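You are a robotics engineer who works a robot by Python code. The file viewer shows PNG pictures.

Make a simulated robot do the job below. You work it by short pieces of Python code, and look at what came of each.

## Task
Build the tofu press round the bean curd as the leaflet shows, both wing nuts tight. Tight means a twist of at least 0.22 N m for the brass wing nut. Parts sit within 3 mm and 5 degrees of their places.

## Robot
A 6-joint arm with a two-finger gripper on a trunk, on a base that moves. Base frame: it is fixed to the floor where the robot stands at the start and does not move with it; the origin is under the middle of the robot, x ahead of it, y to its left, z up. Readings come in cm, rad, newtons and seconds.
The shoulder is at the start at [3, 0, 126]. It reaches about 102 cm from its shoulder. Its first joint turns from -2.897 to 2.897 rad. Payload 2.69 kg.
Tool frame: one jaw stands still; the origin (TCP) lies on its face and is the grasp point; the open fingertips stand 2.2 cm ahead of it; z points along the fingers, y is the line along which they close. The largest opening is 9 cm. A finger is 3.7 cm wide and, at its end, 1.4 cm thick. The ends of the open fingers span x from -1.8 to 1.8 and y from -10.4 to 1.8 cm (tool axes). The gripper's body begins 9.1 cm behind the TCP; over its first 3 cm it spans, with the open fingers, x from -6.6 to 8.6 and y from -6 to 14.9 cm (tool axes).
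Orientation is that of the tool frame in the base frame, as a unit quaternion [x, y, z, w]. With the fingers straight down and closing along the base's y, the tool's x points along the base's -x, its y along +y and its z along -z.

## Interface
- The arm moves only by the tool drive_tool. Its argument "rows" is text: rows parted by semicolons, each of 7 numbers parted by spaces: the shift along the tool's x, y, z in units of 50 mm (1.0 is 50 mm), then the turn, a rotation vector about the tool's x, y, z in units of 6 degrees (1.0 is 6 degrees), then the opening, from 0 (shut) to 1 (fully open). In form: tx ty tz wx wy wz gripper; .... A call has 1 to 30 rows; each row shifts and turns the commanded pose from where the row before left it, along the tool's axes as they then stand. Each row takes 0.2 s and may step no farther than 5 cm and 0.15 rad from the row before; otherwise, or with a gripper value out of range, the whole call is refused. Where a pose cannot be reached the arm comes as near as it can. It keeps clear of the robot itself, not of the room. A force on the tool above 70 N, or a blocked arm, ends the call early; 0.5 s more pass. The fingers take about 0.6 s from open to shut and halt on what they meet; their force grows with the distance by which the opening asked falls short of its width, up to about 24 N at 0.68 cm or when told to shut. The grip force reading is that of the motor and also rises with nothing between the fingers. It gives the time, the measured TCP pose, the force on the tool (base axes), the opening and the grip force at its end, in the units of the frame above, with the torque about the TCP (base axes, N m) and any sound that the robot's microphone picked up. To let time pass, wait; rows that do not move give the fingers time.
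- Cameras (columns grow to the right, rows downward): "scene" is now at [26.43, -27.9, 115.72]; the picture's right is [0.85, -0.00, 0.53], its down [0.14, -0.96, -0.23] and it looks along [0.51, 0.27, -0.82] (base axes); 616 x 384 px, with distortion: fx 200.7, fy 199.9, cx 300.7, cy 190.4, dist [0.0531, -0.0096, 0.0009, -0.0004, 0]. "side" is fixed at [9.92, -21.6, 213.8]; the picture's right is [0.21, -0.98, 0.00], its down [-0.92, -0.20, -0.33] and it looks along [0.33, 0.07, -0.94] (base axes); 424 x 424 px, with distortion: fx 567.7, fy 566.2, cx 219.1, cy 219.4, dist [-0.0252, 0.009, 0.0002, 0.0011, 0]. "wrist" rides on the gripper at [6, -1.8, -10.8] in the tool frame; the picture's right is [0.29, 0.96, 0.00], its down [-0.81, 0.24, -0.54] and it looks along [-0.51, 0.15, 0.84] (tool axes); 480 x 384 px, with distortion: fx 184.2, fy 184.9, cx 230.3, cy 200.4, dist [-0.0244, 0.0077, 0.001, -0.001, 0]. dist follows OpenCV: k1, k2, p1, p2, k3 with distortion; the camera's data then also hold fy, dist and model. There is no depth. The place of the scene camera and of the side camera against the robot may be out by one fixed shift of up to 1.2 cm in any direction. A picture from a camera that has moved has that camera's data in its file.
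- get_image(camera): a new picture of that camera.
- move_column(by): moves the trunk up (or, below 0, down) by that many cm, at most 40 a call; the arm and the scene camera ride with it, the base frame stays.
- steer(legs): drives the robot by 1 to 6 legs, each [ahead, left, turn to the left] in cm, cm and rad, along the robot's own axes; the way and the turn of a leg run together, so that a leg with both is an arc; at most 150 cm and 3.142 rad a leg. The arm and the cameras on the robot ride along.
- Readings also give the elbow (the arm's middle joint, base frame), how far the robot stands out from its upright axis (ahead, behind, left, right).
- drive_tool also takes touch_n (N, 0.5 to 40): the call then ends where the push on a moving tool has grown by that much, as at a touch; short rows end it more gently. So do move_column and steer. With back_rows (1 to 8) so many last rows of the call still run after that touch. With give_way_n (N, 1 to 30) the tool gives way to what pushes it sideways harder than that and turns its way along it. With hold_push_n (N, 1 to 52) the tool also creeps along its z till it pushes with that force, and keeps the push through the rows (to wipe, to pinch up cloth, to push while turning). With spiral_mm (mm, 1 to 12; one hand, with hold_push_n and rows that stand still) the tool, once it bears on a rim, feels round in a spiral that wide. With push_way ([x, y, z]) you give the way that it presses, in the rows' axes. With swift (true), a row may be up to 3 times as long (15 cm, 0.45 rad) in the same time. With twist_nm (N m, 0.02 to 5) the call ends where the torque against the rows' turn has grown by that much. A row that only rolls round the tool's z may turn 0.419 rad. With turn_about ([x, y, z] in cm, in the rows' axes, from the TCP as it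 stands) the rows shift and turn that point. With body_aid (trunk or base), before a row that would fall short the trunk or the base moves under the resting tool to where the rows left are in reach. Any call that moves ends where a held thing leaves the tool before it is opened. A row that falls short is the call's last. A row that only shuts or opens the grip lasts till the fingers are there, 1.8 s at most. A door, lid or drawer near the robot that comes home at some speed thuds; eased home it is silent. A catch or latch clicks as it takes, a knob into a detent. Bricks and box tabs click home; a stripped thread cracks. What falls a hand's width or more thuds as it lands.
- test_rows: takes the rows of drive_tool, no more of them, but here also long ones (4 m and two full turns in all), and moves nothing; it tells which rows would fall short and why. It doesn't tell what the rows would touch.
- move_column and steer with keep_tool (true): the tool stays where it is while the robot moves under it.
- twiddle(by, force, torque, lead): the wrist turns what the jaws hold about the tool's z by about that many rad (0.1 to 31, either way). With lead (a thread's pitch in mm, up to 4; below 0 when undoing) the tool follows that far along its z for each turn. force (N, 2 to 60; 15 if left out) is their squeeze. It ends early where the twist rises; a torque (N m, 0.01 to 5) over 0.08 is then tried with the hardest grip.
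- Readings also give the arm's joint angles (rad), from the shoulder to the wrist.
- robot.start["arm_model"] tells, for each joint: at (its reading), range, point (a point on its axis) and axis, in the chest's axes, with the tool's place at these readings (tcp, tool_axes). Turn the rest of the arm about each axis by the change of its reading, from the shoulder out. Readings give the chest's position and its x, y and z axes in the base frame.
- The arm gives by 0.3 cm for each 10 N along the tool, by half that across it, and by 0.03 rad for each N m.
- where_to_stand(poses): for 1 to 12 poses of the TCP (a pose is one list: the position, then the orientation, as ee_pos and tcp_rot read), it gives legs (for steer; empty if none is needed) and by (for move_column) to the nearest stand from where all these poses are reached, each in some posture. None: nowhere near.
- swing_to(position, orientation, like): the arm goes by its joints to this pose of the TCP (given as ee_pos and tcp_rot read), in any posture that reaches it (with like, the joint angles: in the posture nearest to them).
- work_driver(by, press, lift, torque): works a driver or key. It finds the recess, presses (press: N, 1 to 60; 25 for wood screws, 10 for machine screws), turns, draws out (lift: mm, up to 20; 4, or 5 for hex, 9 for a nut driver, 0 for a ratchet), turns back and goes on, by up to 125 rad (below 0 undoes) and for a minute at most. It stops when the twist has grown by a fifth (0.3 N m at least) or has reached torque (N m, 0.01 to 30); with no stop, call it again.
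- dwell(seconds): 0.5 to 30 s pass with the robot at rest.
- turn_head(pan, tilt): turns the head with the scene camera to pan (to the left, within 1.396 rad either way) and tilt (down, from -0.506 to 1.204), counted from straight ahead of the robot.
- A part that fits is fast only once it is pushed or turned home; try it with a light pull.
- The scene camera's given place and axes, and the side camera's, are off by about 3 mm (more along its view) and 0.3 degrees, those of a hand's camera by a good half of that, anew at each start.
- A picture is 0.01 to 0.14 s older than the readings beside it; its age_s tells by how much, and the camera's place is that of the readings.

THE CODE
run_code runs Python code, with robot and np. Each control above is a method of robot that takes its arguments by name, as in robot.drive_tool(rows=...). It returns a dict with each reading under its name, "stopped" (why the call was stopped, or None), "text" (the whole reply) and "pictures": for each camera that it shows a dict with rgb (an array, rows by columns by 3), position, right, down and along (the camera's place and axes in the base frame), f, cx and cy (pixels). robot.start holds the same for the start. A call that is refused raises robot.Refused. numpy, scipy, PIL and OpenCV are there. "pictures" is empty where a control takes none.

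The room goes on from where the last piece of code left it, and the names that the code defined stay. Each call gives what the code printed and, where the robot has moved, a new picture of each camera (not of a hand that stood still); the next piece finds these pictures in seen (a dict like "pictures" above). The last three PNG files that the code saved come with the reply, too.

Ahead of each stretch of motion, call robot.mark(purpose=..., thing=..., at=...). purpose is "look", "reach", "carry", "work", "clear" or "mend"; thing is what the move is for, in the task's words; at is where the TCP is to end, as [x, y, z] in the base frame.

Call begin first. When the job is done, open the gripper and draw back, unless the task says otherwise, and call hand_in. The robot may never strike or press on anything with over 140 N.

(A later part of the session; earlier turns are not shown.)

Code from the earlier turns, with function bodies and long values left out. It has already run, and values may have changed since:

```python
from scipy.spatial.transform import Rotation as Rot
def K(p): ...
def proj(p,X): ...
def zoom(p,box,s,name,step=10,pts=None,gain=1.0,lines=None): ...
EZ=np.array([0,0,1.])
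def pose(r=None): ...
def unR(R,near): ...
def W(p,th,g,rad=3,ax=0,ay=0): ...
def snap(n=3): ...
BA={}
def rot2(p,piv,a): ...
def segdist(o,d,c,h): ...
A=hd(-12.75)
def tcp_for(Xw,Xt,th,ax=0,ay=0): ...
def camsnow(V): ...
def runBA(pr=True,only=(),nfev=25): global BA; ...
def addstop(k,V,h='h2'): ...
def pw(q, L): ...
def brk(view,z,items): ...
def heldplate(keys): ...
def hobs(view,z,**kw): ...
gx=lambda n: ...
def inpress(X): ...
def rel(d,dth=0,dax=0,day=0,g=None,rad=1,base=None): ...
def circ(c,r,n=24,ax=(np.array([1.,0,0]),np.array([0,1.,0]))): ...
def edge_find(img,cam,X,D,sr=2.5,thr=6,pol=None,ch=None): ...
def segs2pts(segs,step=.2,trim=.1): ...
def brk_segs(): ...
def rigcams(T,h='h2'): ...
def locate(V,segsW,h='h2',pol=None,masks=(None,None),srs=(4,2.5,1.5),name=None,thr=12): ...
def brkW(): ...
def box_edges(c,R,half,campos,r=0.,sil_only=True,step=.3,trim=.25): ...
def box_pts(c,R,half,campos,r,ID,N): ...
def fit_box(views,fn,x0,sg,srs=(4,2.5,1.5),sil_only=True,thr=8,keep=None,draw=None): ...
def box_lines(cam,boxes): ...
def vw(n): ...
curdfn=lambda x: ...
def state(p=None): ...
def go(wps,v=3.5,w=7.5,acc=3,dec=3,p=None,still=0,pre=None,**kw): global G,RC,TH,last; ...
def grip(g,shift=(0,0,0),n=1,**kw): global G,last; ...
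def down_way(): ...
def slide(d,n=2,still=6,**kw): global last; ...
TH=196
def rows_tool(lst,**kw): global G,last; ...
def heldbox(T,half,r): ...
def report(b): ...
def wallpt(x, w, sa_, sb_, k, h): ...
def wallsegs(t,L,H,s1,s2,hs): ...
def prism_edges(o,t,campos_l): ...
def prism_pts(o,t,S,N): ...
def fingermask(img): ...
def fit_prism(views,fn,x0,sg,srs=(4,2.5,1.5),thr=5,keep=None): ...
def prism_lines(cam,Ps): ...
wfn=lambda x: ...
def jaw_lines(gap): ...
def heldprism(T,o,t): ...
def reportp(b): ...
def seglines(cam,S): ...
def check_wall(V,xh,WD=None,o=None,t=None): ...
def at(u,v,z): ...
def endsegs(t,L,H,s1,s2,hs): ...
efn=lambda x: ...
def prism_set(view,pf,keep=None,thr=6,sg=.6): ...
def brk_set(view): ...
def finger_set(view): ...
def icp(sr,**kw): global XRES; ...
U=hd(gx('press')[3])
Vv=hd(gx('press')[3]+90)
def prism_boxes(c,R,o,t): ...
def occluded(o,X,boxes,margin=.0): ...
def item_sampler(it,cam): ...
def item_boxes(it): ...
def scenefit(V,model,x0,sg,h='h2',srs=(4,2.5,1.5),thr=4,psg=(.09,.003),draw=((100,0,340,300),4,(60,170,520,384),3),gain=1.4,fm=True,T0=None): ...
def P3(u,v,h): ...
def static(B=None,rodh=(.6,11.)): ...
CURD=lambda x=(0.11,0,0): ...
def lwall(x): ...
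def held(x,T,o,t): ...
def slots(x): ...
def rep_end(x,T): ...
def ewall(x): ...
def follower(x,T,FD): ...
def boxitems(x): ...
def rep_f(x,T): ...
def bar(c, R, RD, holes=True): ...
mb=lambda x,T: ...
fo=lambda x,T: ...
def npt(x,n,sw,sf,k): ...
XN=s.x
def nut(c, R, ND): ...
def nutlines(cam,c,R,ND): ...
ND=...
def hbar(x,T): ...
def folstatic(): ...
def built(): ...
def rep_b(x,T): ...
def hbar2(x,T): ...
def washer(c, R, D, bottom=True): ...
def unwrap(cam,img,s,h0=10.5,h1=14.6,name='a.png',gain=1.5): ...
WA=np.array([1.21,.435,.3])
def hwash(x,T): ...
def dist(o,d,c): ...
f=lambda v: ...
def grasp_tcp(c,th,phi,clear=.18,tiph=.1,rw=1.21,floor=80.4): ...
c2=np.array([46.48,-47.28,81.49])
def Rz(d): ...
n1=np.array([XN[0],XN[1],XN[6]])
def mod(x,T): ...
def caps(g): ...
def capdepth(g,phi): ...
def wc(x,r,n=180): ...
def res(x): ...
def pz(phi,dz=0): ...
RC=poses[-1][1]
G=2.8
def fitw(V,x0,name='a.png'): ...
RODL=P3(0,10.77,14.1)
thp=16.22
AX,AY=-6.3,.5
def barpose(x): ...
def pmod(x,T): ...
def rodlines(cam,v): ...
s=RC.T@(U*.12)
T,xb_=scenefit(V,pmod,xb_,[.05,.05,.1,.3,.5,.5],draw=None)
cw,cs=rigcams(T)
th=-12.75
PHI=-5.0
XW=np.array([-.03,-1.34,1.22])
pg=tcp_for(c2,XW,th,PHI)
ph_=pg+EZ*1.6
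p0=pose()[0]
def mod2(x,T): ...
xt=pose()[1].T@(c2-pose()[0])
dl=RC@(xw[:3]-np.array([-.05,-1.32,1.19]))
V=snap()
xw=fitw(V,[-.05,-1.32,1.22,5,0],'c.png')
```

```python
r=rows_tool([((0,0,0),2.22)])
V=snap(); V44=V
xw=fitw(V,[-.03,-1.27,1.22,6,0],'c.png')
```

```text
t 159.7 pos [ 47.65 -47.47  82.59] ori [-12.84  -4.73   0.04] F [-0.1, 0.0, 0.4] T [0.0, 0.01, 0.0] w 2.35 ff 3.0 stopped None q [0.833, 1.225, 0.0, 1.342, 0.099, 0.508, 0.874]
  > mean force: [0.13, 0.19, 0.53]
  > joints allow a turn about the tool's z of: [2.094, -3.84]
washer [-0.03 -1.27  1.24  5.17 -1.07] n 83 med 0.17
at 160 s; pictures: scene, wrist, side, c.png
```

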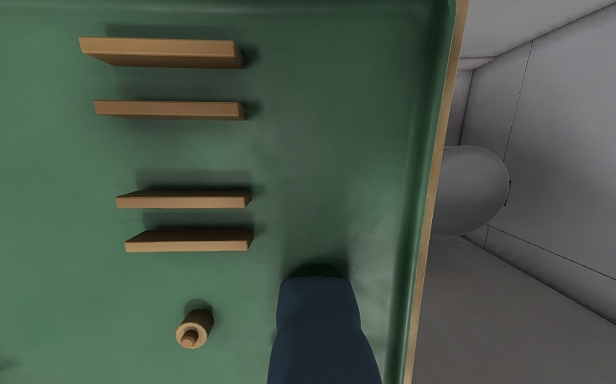

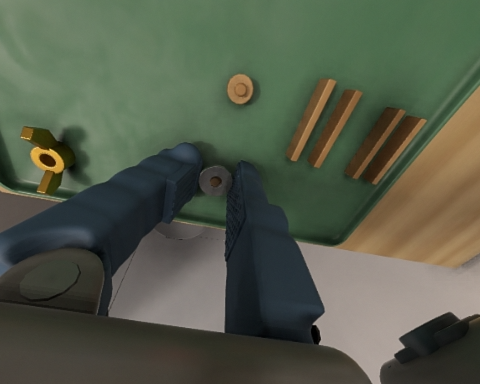

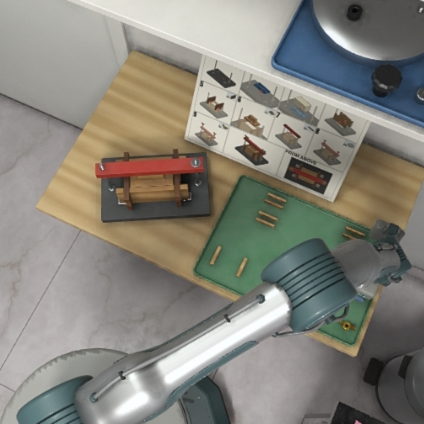

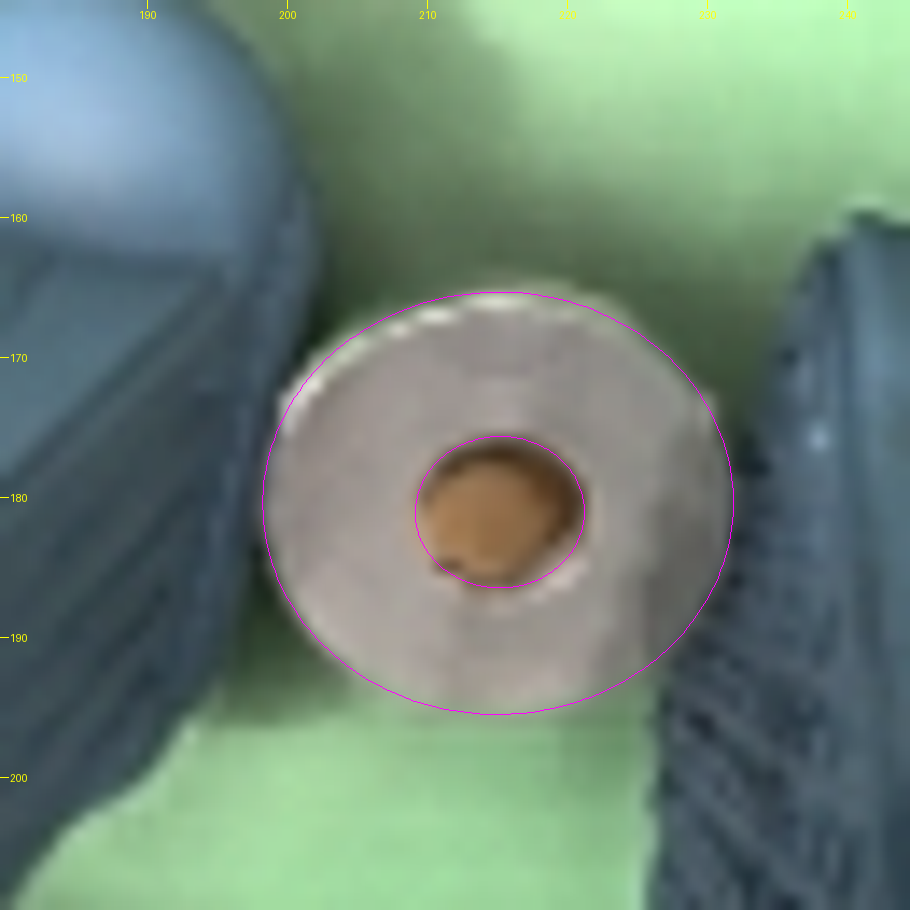

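```python
AX,AY=-5.4,.4
xw2=np.array([-.03,-1.27,1.22,5.3,-1.0])
ph_=tcp_for(RODL+EZ*(.3+1.3),xw2[:3],thp,AX,AY); print(ph_)
robot.mark(purpose="carry",thing="second washer",at=[float(v) for v in ph_-EZ*2.9])
r=go([rel(EZ*.8-A*.04)],v=.35,acc=1,dec=1)
V=snap(2); xw=fitw(V,xw2,'b.png')
if abs(xw[3]-5.3)<2.5 and abs(xw[4]+1)<4 and abs(xw[2]-1.22)<.15 and r['finger_force']>2:
    p0=pose()[0]
    r=go([W(p0+EZ*3.5,th,G,rad=3,ax=PHI),W(np.r_[(p0+(ph_-p0)*.55)[:2],ph_[2]+.9],3,G,rad=12,ax=AX,ay=AY),W(ph_,thp,G,ax=AX,ay=AY)],v=3.6,acc=1.0,dec=1.2)
    V=snap(); V45=V
    xw=fitw(V,xw2,'c.png')
    T,xb_=scenefit(V,pmod,xb_,[.05,.05,.1,.3,.5,.5],draw=((130,100,330,300),5,(220,130,616,330),3))
    wt=T[0]+T[1]@xw2[:3]; print('washer top (u,v,h)',inpress(wt),'ori',unR(T[1],TH))
```

```text
[58.55058112 17.17242778 99.75033165]
3 rows; aim [ 47.61 -47.46  83.39 -12.75  -5.    -0.     2.22]
t 160.7 pos [ 47.63 -47.39  83.59] ori [-12.84  -4.73   0.04] F [0.1, -0.2, 0.6] T [-0.02, -0.01, -0.02] w 2.35 ff 3.6 stopped None q [0.834, 1.208, 0.0, 1.356, 0.099, 0.51, 0.874]
  > joints allow a turn about the tool's z of: [2.094, -3.84]
washer [-0.04 -1.27  1.28  4.51 -3.32] n 83 med 0.18
21 rows; aim [58.55 17.17 99.75 16.22 -5.4   0.4   2.22]
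t 166.0 pos [58.56 17.19 99.49] ori [16.03 -5.32  0.56] F [-1.0, 0.1, 0.0] T [0.01, -0.01, -0.01] w 2.35 ff 3.1 stopped None q [-0.295, 0.771, 0.0, 1.77, 0.019, 0.504, 1.573]
  > joints allow a turn about the tool's z of: [1.396, -4.538]
washer [ 0.01 -1.28  1.24  7.07 -5.18] n 76 med 0.15
pose d [ 0.138 -0.094  0.099 -0.002  0.    -0.002] x [-0.059  0.002 11.574 -0.066  0.001 -0.469] n 1365 med 0.23
washer top (u,v,h) [[ 0.11712424 10.66251105 15.54121834]] ori [15.94437495 -5.28842674  0.4686709 ]
at 166 s; pictures: scene, wrist, side, c.png, a.png, b.png
```

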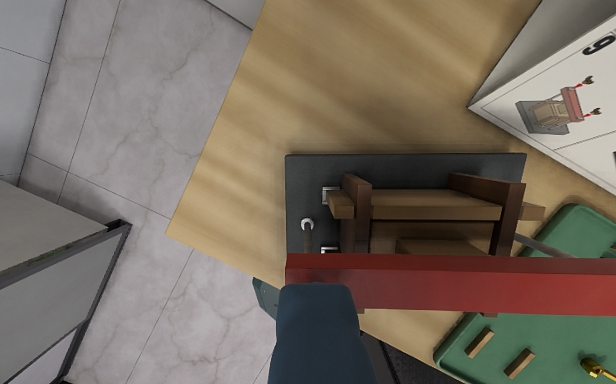

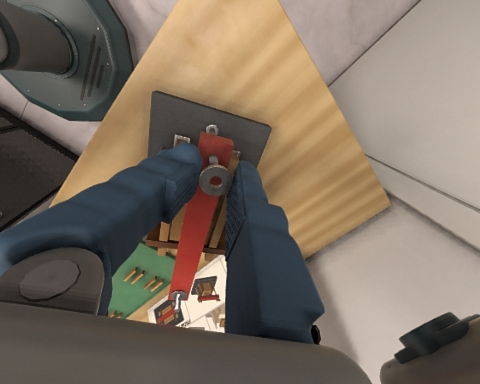

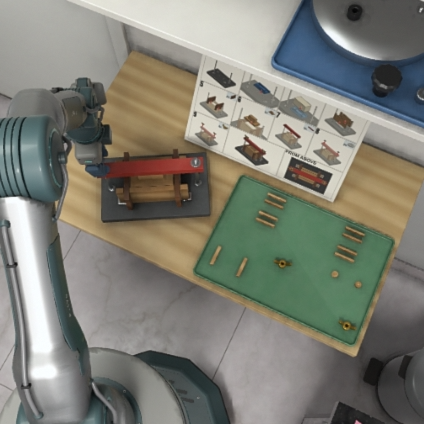

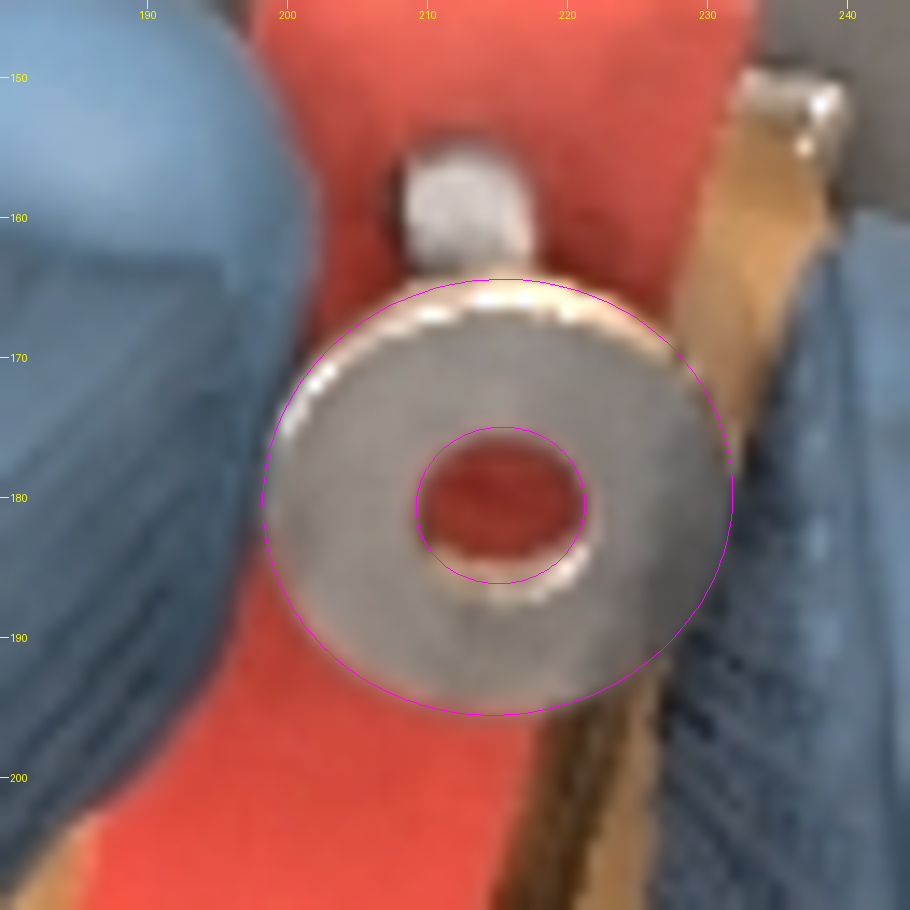

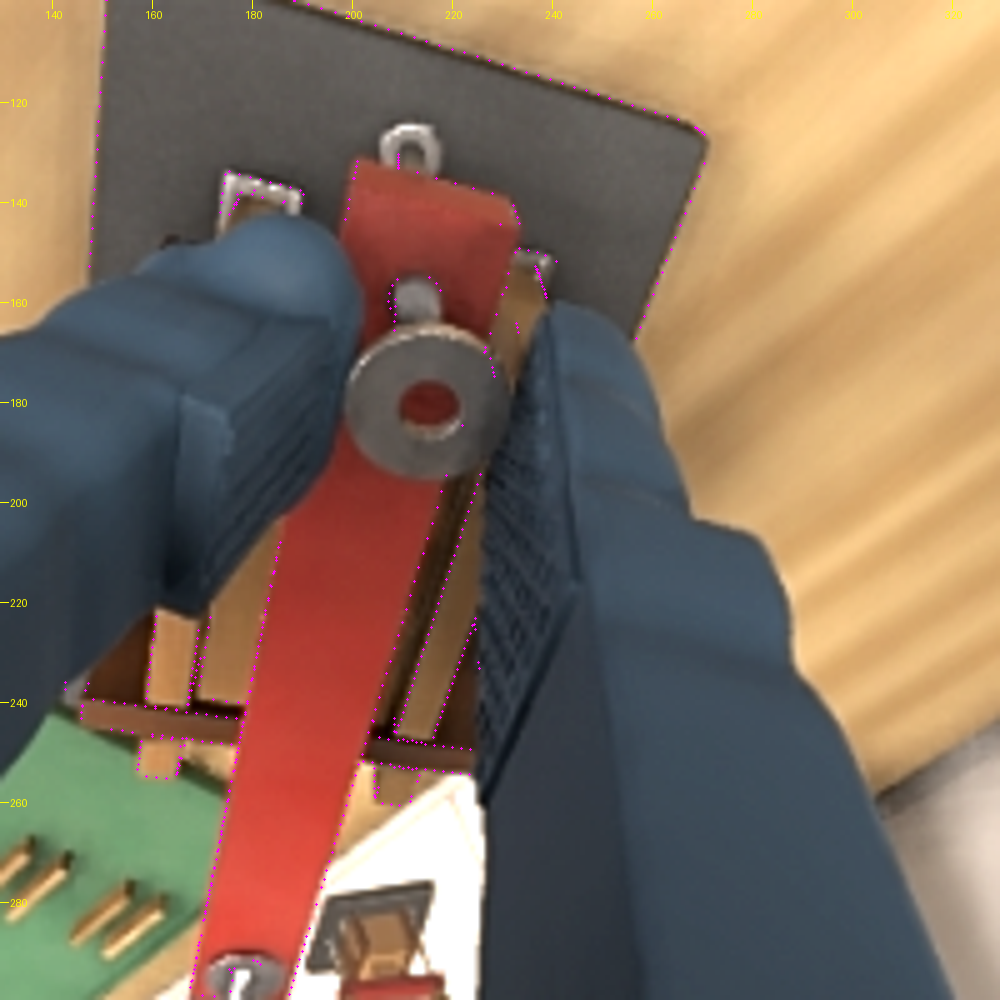

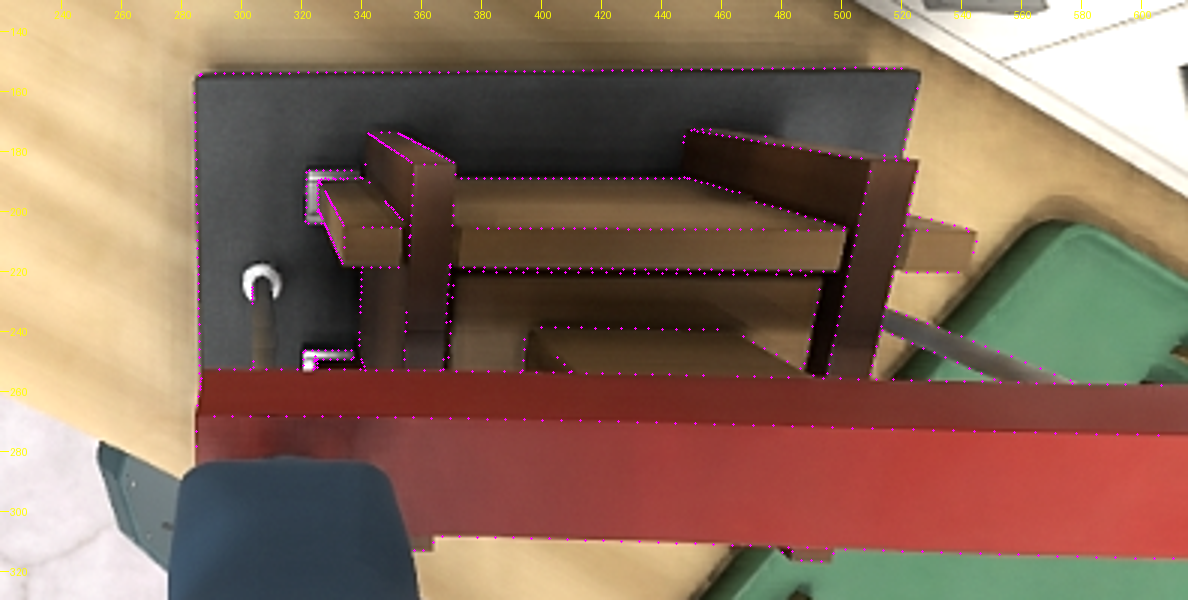

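```python
dl=P3(-.02,10.76,14.62)-wt
r=go([rel(dl+EZ*.4,rad=.1),rel(dl)],v=.4,acc=1,dec=2)
V=snap(); V46=V
T,xb_=scenefit(V,pmod,xb_,[.05,.05,.1,.3,.5,.5],draw=None)
wt=T[0]+T[1]@xw2[:3]; print('washer top (u,v,h)',inpress(wt),'ori',unR(T[1],TH))
cw,cs=rigcams(T)
zoom(V['wrist'],(185,145,245,205),16,'a.png',gain=1.8,lines=rodlines(cw,10.77)+[proj(BA['M']['wrist'],wc(xw2,.435))])
zoom(V['wrist'],(185,145,245,205),16,'b.png',gain=1.8)
```

```text
4 rows; aim [58.4  17.25 98.57 16.22 -5.4   0.4   2.22]
t 167.1 pos [58.4  17.18 98.77] ori [15.87 -5.23  0.5 ] F [0.4, 0.0, 0.4] T [0.02, 0.02, -0.01] w 2.35 ff 3.1 stopped None q [-0.297, 0.787, 0.0, 1.773, 0.017, 0.487, 1.574]
  > joints allow a turn about the tool's z of: [1.396, -4.538]
pose d [ 0.139 -0.055 -0.079 -0.001  0.001  0.   ] x [-0.054 -0.002 11.573 -0.053  0.004 -0.568] n 1346 med 0.23
washer top (u,v,h) [[-0.0291885  10.73639471 14.64487202]] ori [15.88977207 -5.175718    0.48347841]
at 167 s; pictures: scene, wrist, side, a.png, b.png
```

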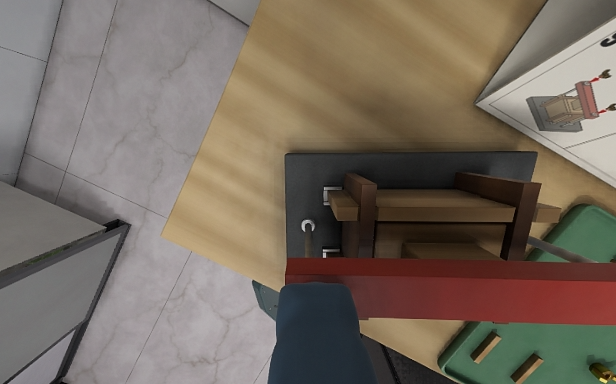

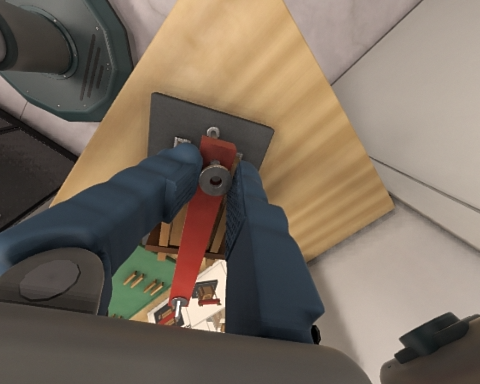

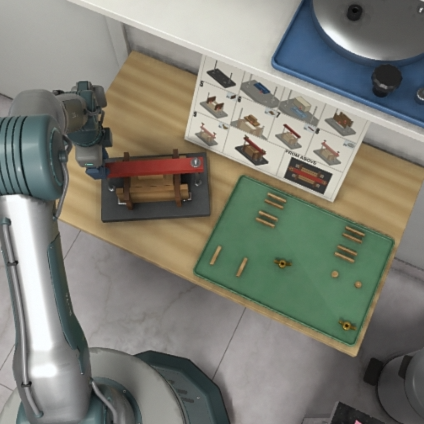

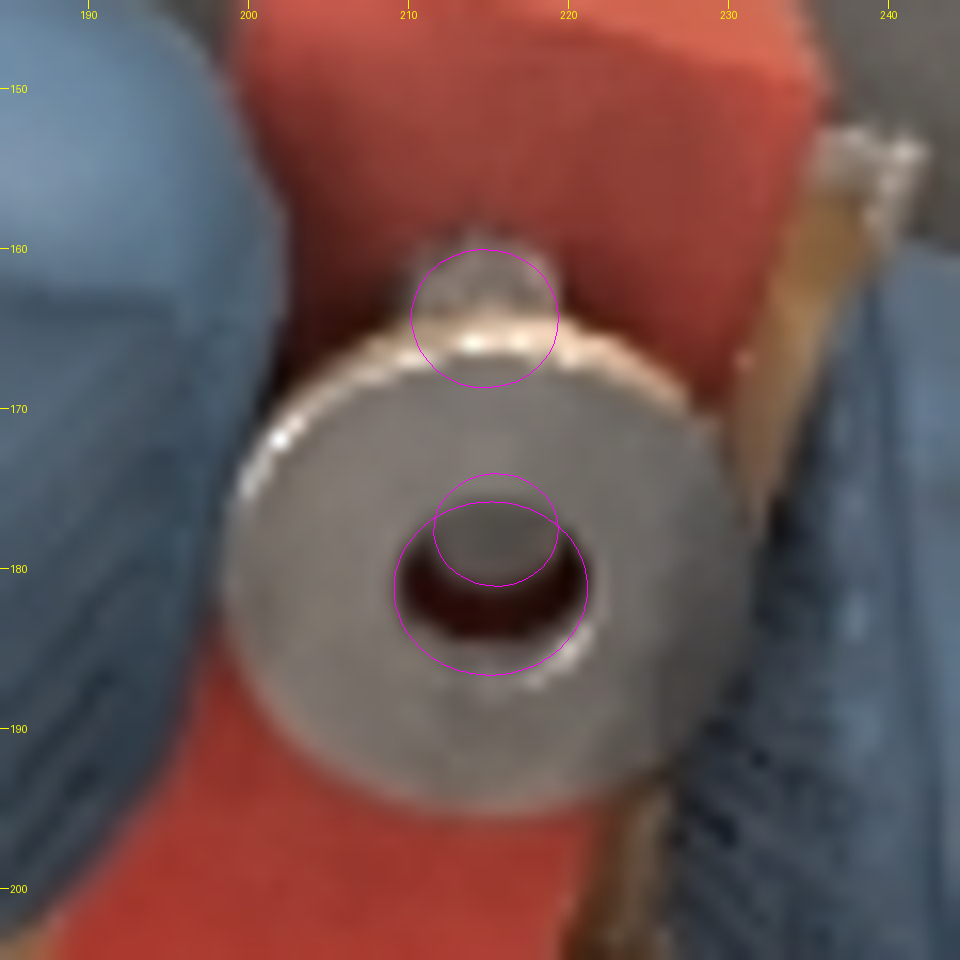

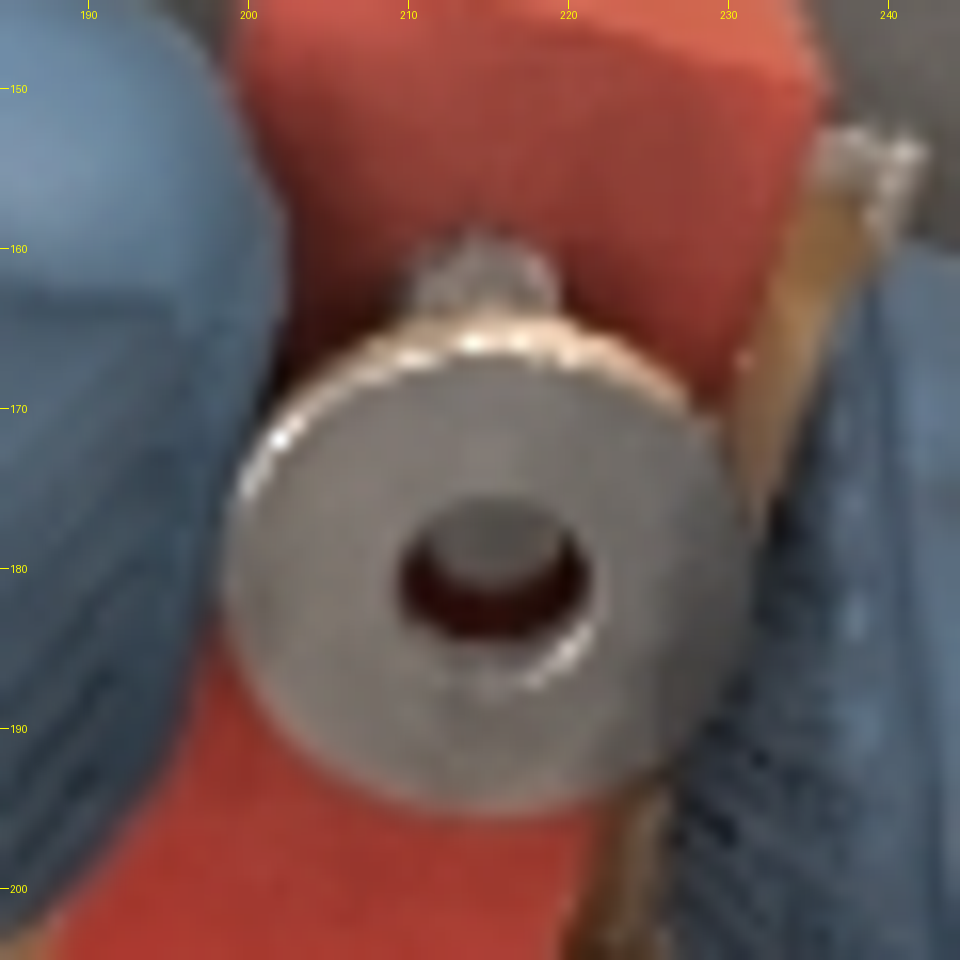

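```python
r=go([rel(-EZ*1.8+U*.015+Vv*.01)],v=.25,acc=1,dec=2,touch_n=2.5)
V=snap(); V47=V
T,xb_=scenefit(V,pmod,xb_,[.05,.05,.1,.3,.5,.5],draw=None)
wt=T[0]+T[1]@xw2[:3]; print('washer top (u,v,h)',inpress(wt),'ori',unR(T[1],TH))
cw,cs=rigcams(T)
zoom(V['wrist'],(185,145,245,205),16,'a.png',gain=1.8,lines=rodlines(cw,10.77)+[proj(BA['M']['wrist'],wc(xw2,1.21))])
```

```text
9 rows; aim [58.41 17.19 96.97 16.22 -5.4   0.4   2.22]
t 169.1 pos [58.34 17.2  96.89] ori [15.87 -5.23  0.5 ] F [0.6, 0.1, -0.4] T [0.01, -0.02, 0.0] w 2.35 ff 3.3 stopped None q [-0.297, 0.822, 0.0, 1.768, 0.019, 0.457, 1.574]
  > joints allow a turn about the tool's z of: [1.396, -4.538]
pose d [ 0.169 -0.091  0.008 -0.    -0.001  0.001] x [-0.057  0.001 11.59  -0.015  0.005 -0.758] n 1290 med 0.23
washer top (u,v,h) [[-0.0610994  10.72835686 12.85012909]] ori [15.94653798 -5.26523053  0.48696027]
at 169 s; pictures: scene, wrist, side, a.png
```

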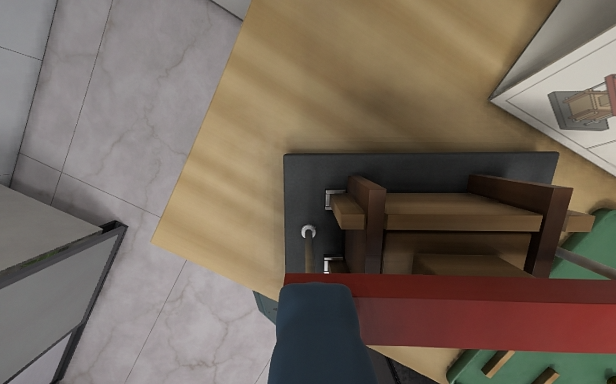

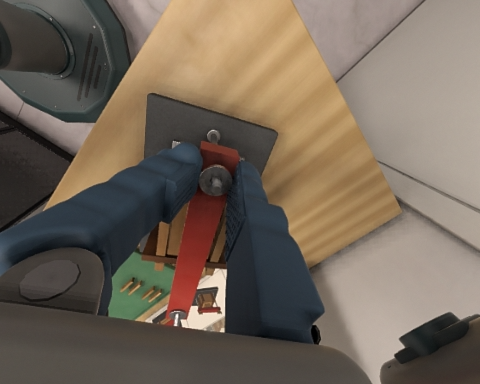

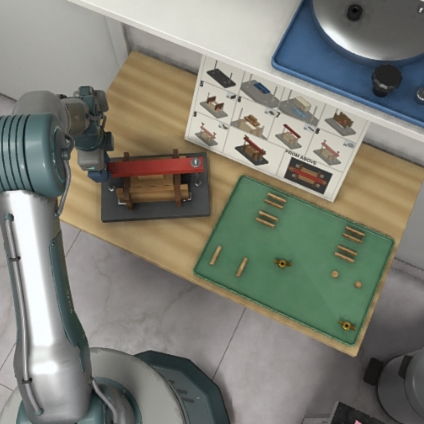

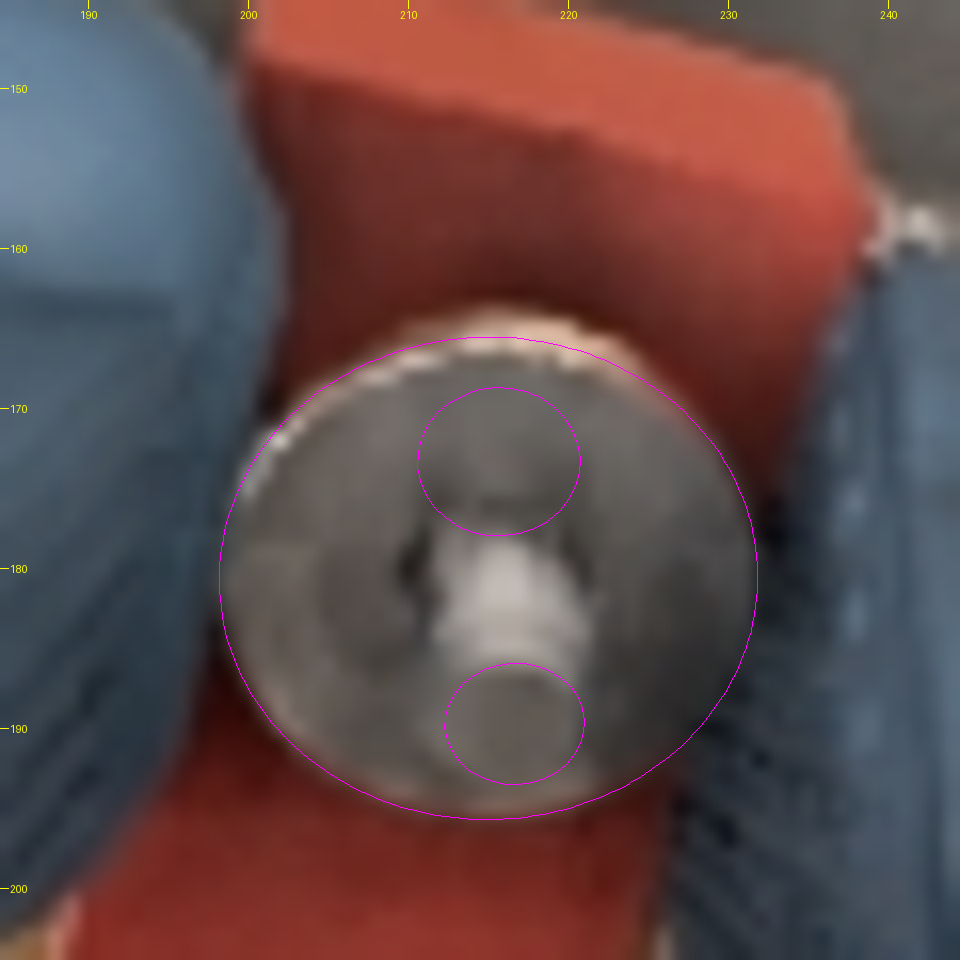

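```python
robot.mark(purpose="clear",thing="second washer",at=[float(v) for v in pose()[0]+EZ*4])
s=RC.T@(U*.15)
r=rows_tool([(s,3.2),((0,0,0),3.2)])
V=snap(); V48=V
T,xb_=scenefit(V,pmod,xb_,[.05,.05,.1,.3,.5,.5],draw=None)
cw,cs=rigcams(T)
zoom(V['wrist'],(175,135,255,215),12,'a.png',gain=1.8,lines=rodlines(cw,10.77)+[proj(cw,circ(P3(0,10.77,11.9),1.21,32))])
```

```text
t 170.0 pos [58.49 17.11 97.09] ori [16.03 -5.23  0.49] F [-0.8, -1.0, 0.4] T [-0.03, -0.01, -0.01] w 3.25 ff 0.0 stopped None q [-0.297, 0.822, 0.0, 1.765, 0.017, 0.461, 1.574]
  > joints allow a turn about the tool's z of: [1.396, -4.538]
pose d [ 0.137 -0.039 -0.155 -0.    -0.    -0.001] x [-0.066 -0.011 11.583  0.06  -0.051 -0.649] n 1364 med 0.24
at 170 s; pictures: scene, wrist, side, a.png
```

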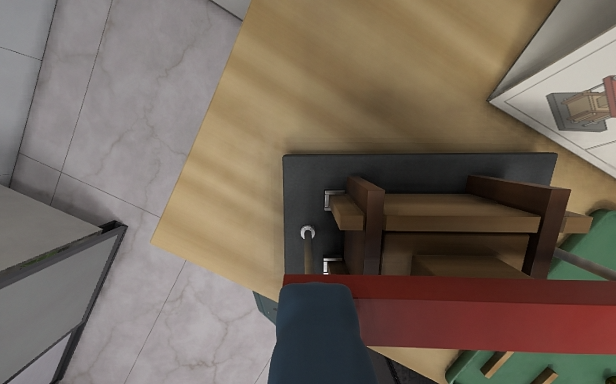

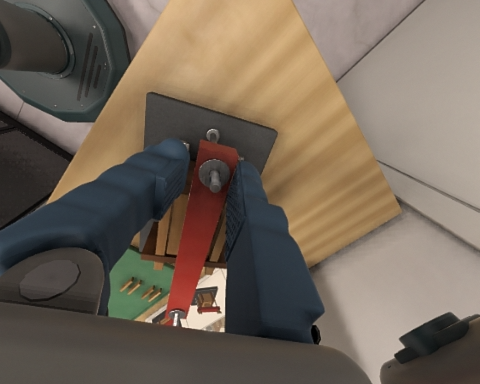

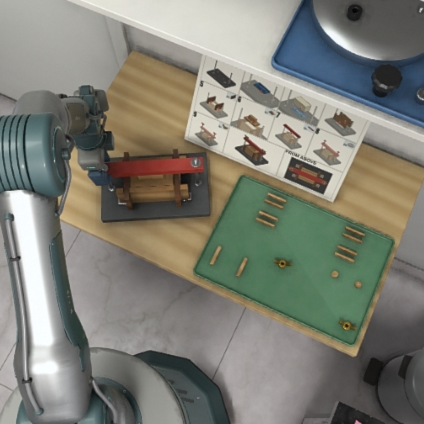

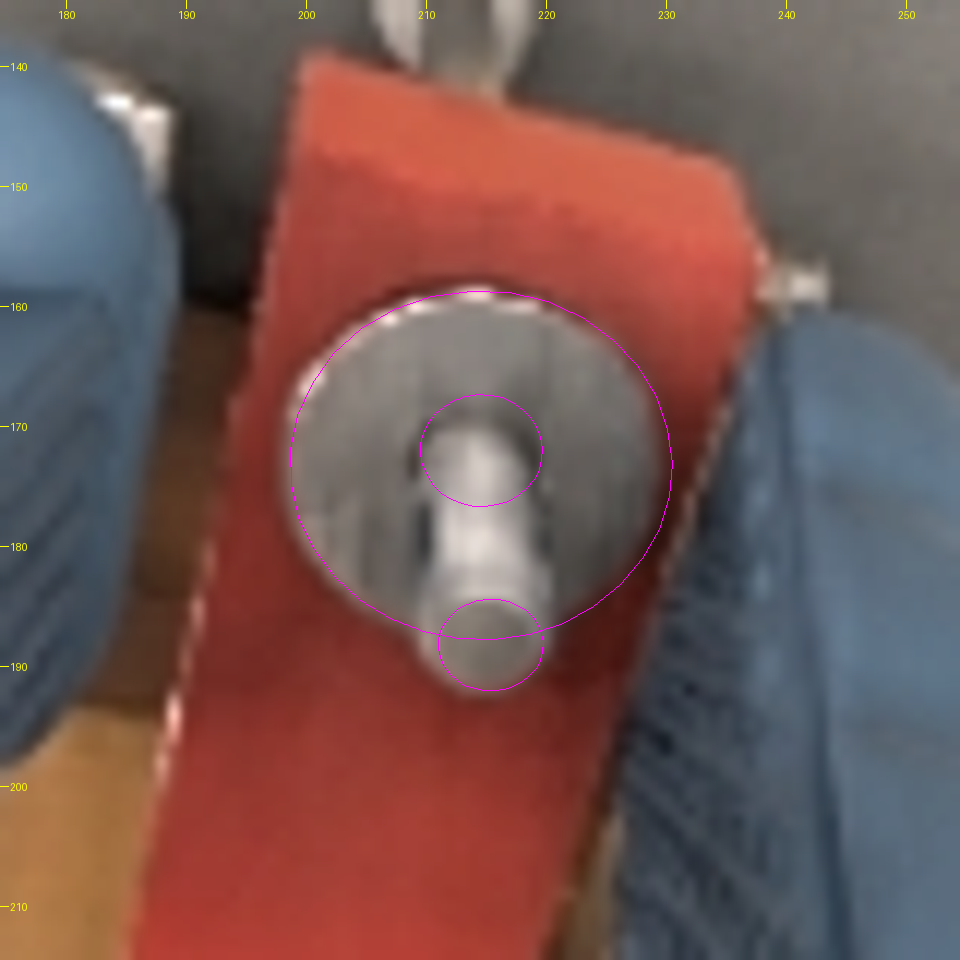

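```python
thn=XN[2]; XNT=np.array([0,-2.46,1.54])
pg=tcp_for(n1,XNT,thn); ph_=pg+EZ*2.4; print(pg)
robot.mark(purpose="reach",thing="first wing nut",at=[float(v) for v in pg])
p0=pose()[0]
r=go([W(p0+EZ*4.2,thp,3.2,rad=1.6,ax=AX,ay=AY),W(np.r_[(p0+(ph_-p0)*.36)[:2]-U[:2]*1.5,p0[2]+2.5],thp+27,5.1,rad=7,ax=-3),W(ph_+EZ*3.5,thn,5.1,rad=3),W(ph_,thn,5.1)],v=4,acc=1.5,dec=1.5)
V=snap(); V49=V
def nmod(x,T): return nut(n1+np.r_[x[:2],0],Rz(XN[2]+x[2]),ND)
T,x=scenefit(V,nmod,[0,0,0],[.02,.02,1],srs=(5,3,2,1.2),draw=((140,110,270,230),8,(0,0,616,384),2))
print('nut in tool',T[1].T@(n1+np.r_[x[:2],0]-T[0]),unR(T[1],TH))
```

```text
[ 47.57546593 -26.10695638  83.01451251]
15 rows; aim [ 47.58 -26.11  85.41  91.56   0.     0.     5.1 ]
t 174.1 pos [ 47.58 -26.07  85.16] ori [91.38 -0.11 -0.  ] F [0.2, -0.3, -0.4] T [-0.01, -0.01, 0.0] w 5.05 ff 0.0 stopped None q [0.529, 1.021, 0.0, 1.826, 0.003, 0.291, -0.555]
  > joints allow a turn about the tool's z of: [3.491, -2.443]
pose d [-0.017  0.092  0.042  0.     0.     0.   ] x [ 0.001 -0.005 -0.203] n 141 med 0.19
nut in tool [-0.01844726 -2.60221008  3.72097775] [91.37863636 -0.13634229  0.00056632]
at 174 s; pictures: scene, wrist, side, a.png, b.png
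```

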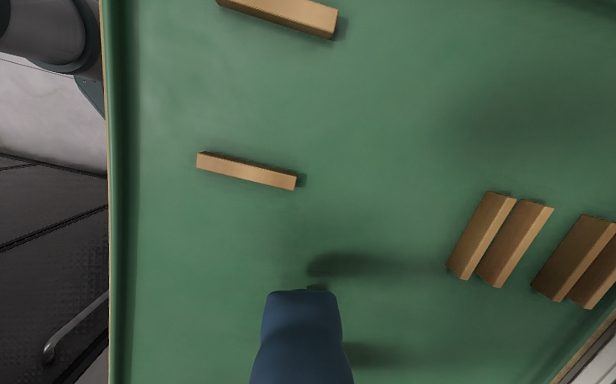

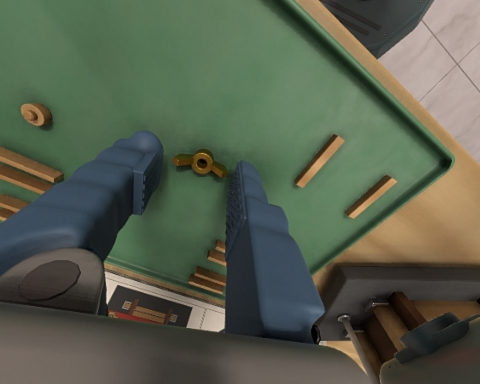

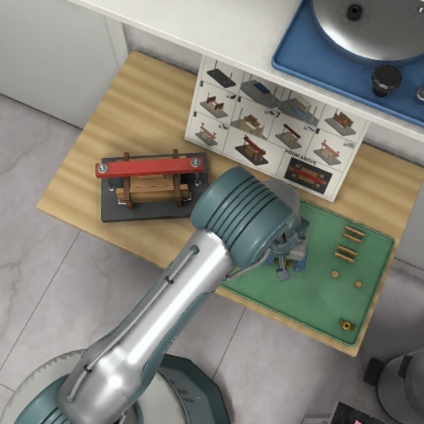

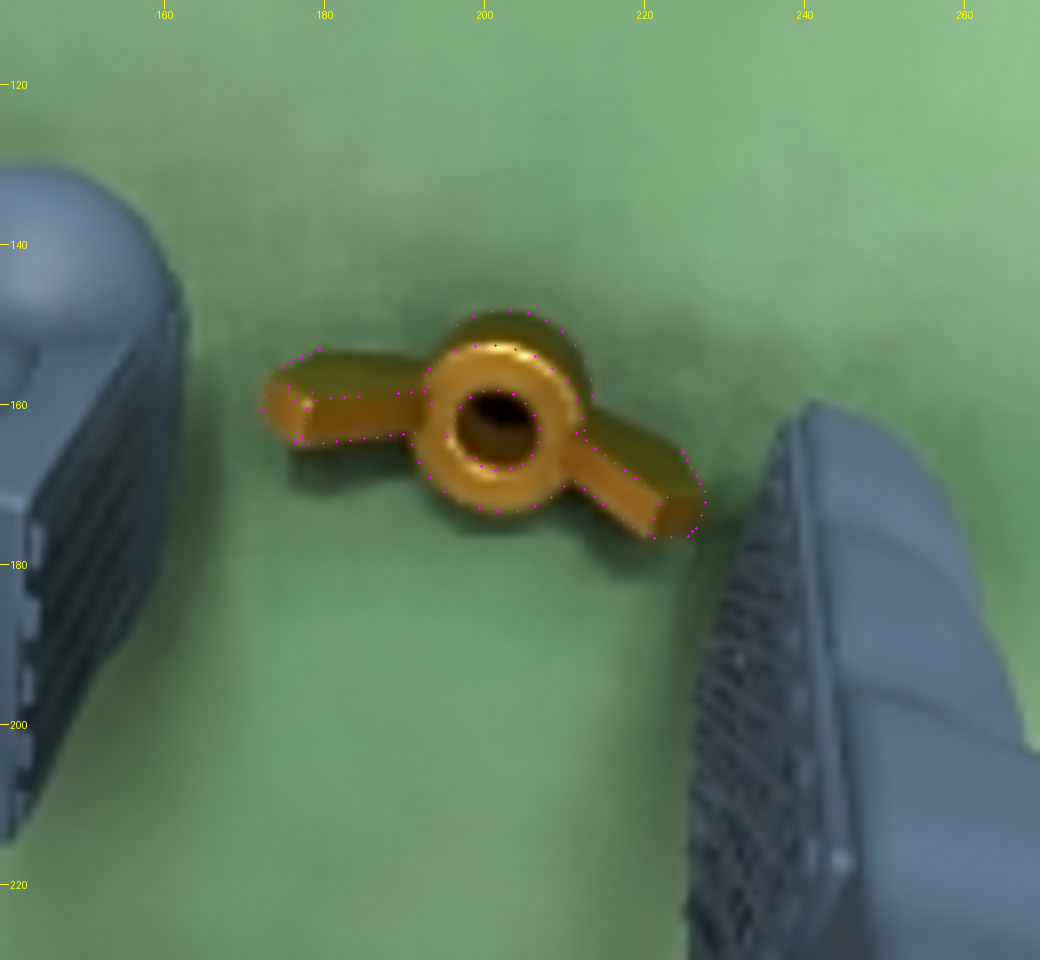

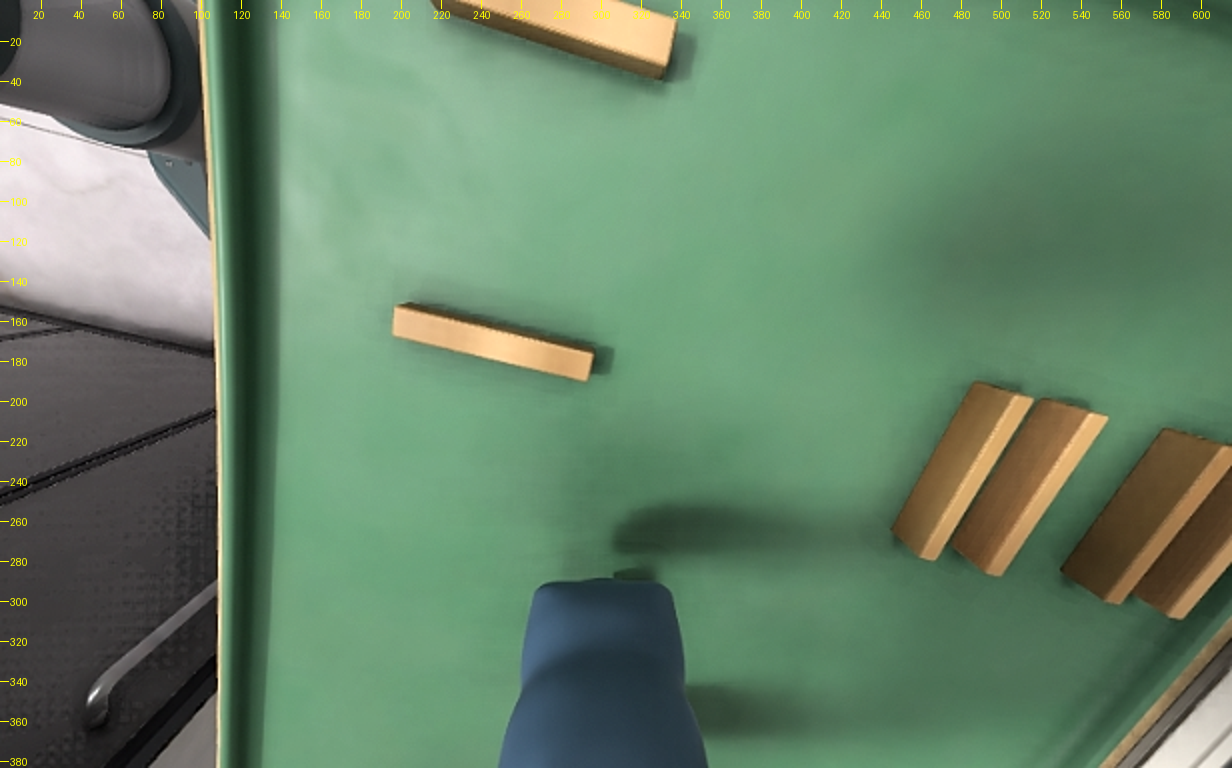

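```python
xn=T[1].T@(n1+np.r_[x[:2],0]-T[0])
dl=RC@(xn-np.array([0,-2.38,1.56]))
r=go([rel(dl+EZ*1.5,rad=.2),rel(dl)],v=.5,acc=1,dec=1.5,touch_n=2.5)
def hnut(x,T):
    p,R=T; Rn=Rot.from_rotvec(np.radians([x[3],x[4],0])).as_matrix()@Rz(x[5])@np.array([[0,1,0],[1,0,0],[0,0,-1.]])
    return nut(p+R@x[:3],R@Rn,ND)
def fitn(V,x0,draw=((140,130,270,230),8,(0,0,616,384),1)):
    T,x=scenefit(V,hnut,x0,[.3,.3,.3,4,4,4],srs=(4,2.5,1.5,1.2),psg=(1e-3,1e-5),draw=draw); return x
V=snap(); V50=V
xn=fitn(V,[0,-2.38,1.56,0,0,0])
if not r['stopped'] and abs(xn[1]+2.38)<.15:
    r=rows_tool([((0,0,0),4.15)])
    V=snap(); V51=V
    xn=fitn(V,xn+[0,.1,0,0,0,0])
```

```text
6 rows; aim [ 47.6  -26.29  83.    91.56   0.     0.     5.1 ]
t 175.6 pos [ 47.48 -26.24  83.08] ori [91.38 -0.11 -0.  ] F [-0.5, 0.2, -0.2] T [0.03, -0.02, 0.02] w 5.05 ff 0.0 stopped None q [0.532, 1.066, 0.0, 1.801, 0.005, 0.271, -0.56]
  > joints allow a turn about the tool's z of: [3.491, -2.443]
pose d [ 0.  0.  0. -0. -0.  0.] x [-0.075 -2.414  1.598  0.379 -0.108  0.155] n 141 med 0.2
t 176.2 pos [ 47.7  -26.24  83.09] ori [91.38 -0.12  0.11] F [0.7, -0.3, 0.0] T [-0.02, -0.02, 0.01] w 4.24 ff 2.8 stopped None q [0.532, 1.068, 0.0, 1.798, 0.003, 0.274, -0.559]
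  > mean force: [-0.31, -0.13, 0.13]
  > joints allow a turn about the tool's z of: [3.491, -2.443]
pose d [ 0.  0.  0.  0.  0. -0.] x [ 0.016 -2.272  1.555 -0.153 -0.369 -0.266] n 126 med 0.17
at 176 s; pictures: scene, wrist, side, a.png, b.png
```

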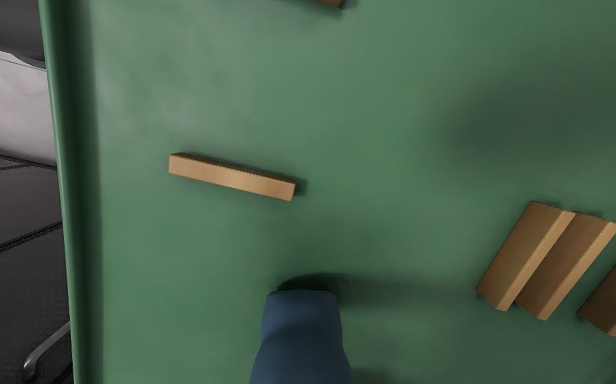

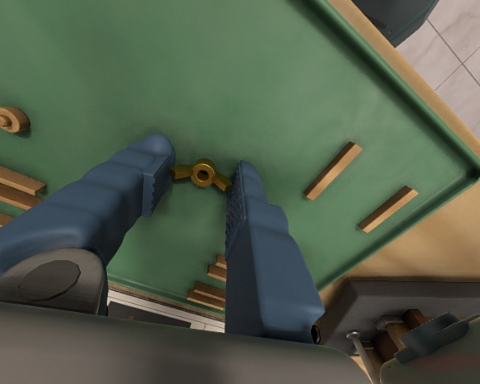

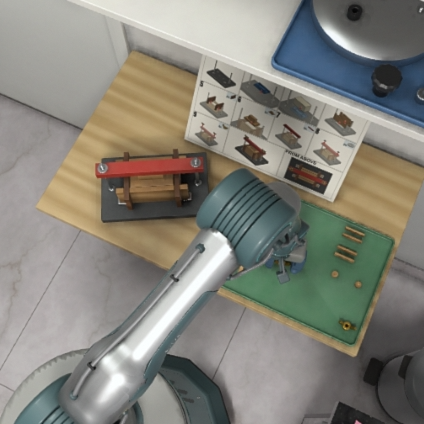

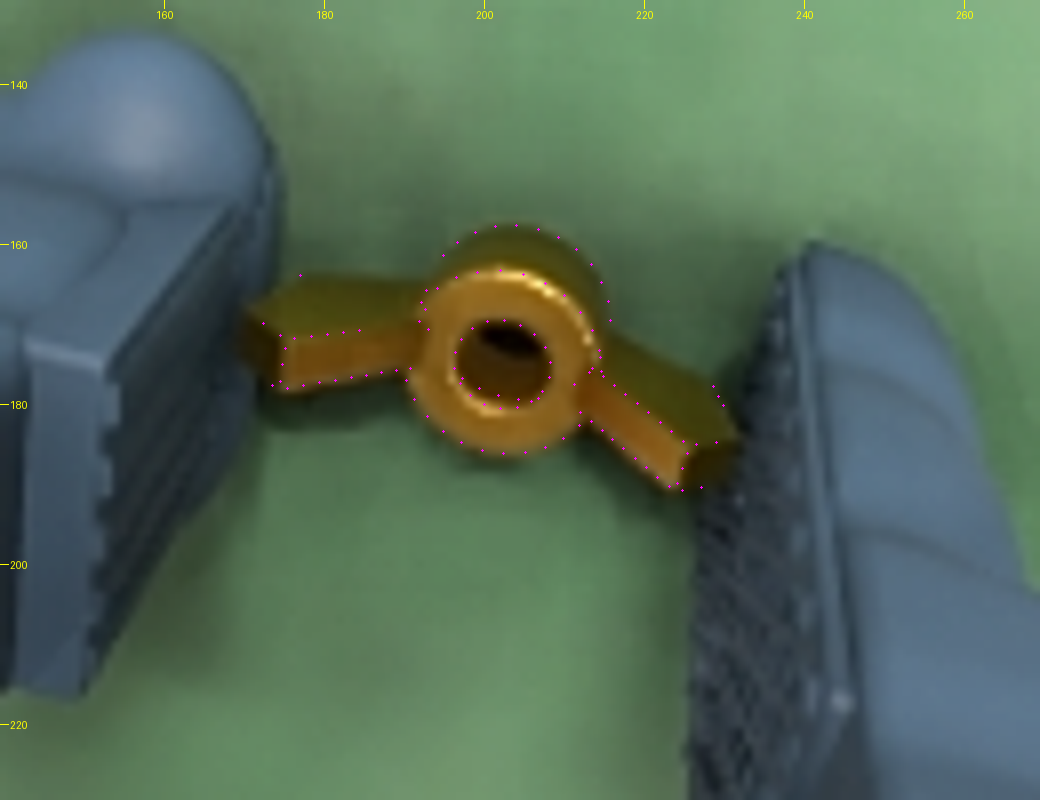

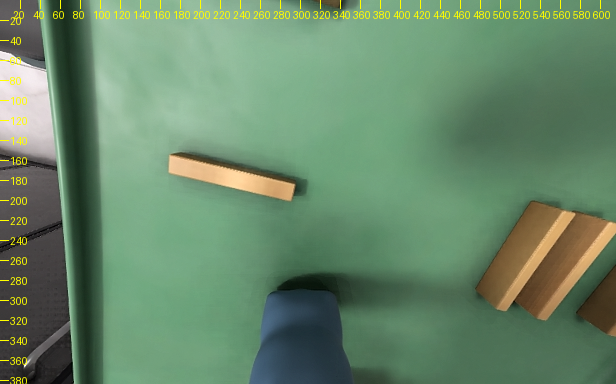

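```python
r=rows_tool([((0,0,0),3.7)])
V=snap(); V52=V
xn=fitn(V,xn)
```

```text
t 177.0 pos [ 47.68 -26.2   83.1 ] ori [91.38 -0.12  0.11] F [-0.2, 0.4, 0.4] T [0.05, 0.01, 0.0] w 4.18 ff 14.0 stopped None q [0.532, 1.068, 0.0, 1.796, 0.005, 0.278, -0.559]
  > mean force: [0.04, -0.21, 0.16]
  > joints allow a turn about the tool's z of: [3.491, -2.443]
pose d [ 0.  0.  0. -0.  0. -0.] x [ 0.027 -2.234  1.533 -0.065 -0.336  0.039] n 123 med 0.19
at 177 s; pictures: scene, wrist, side, a.png, b.png
```

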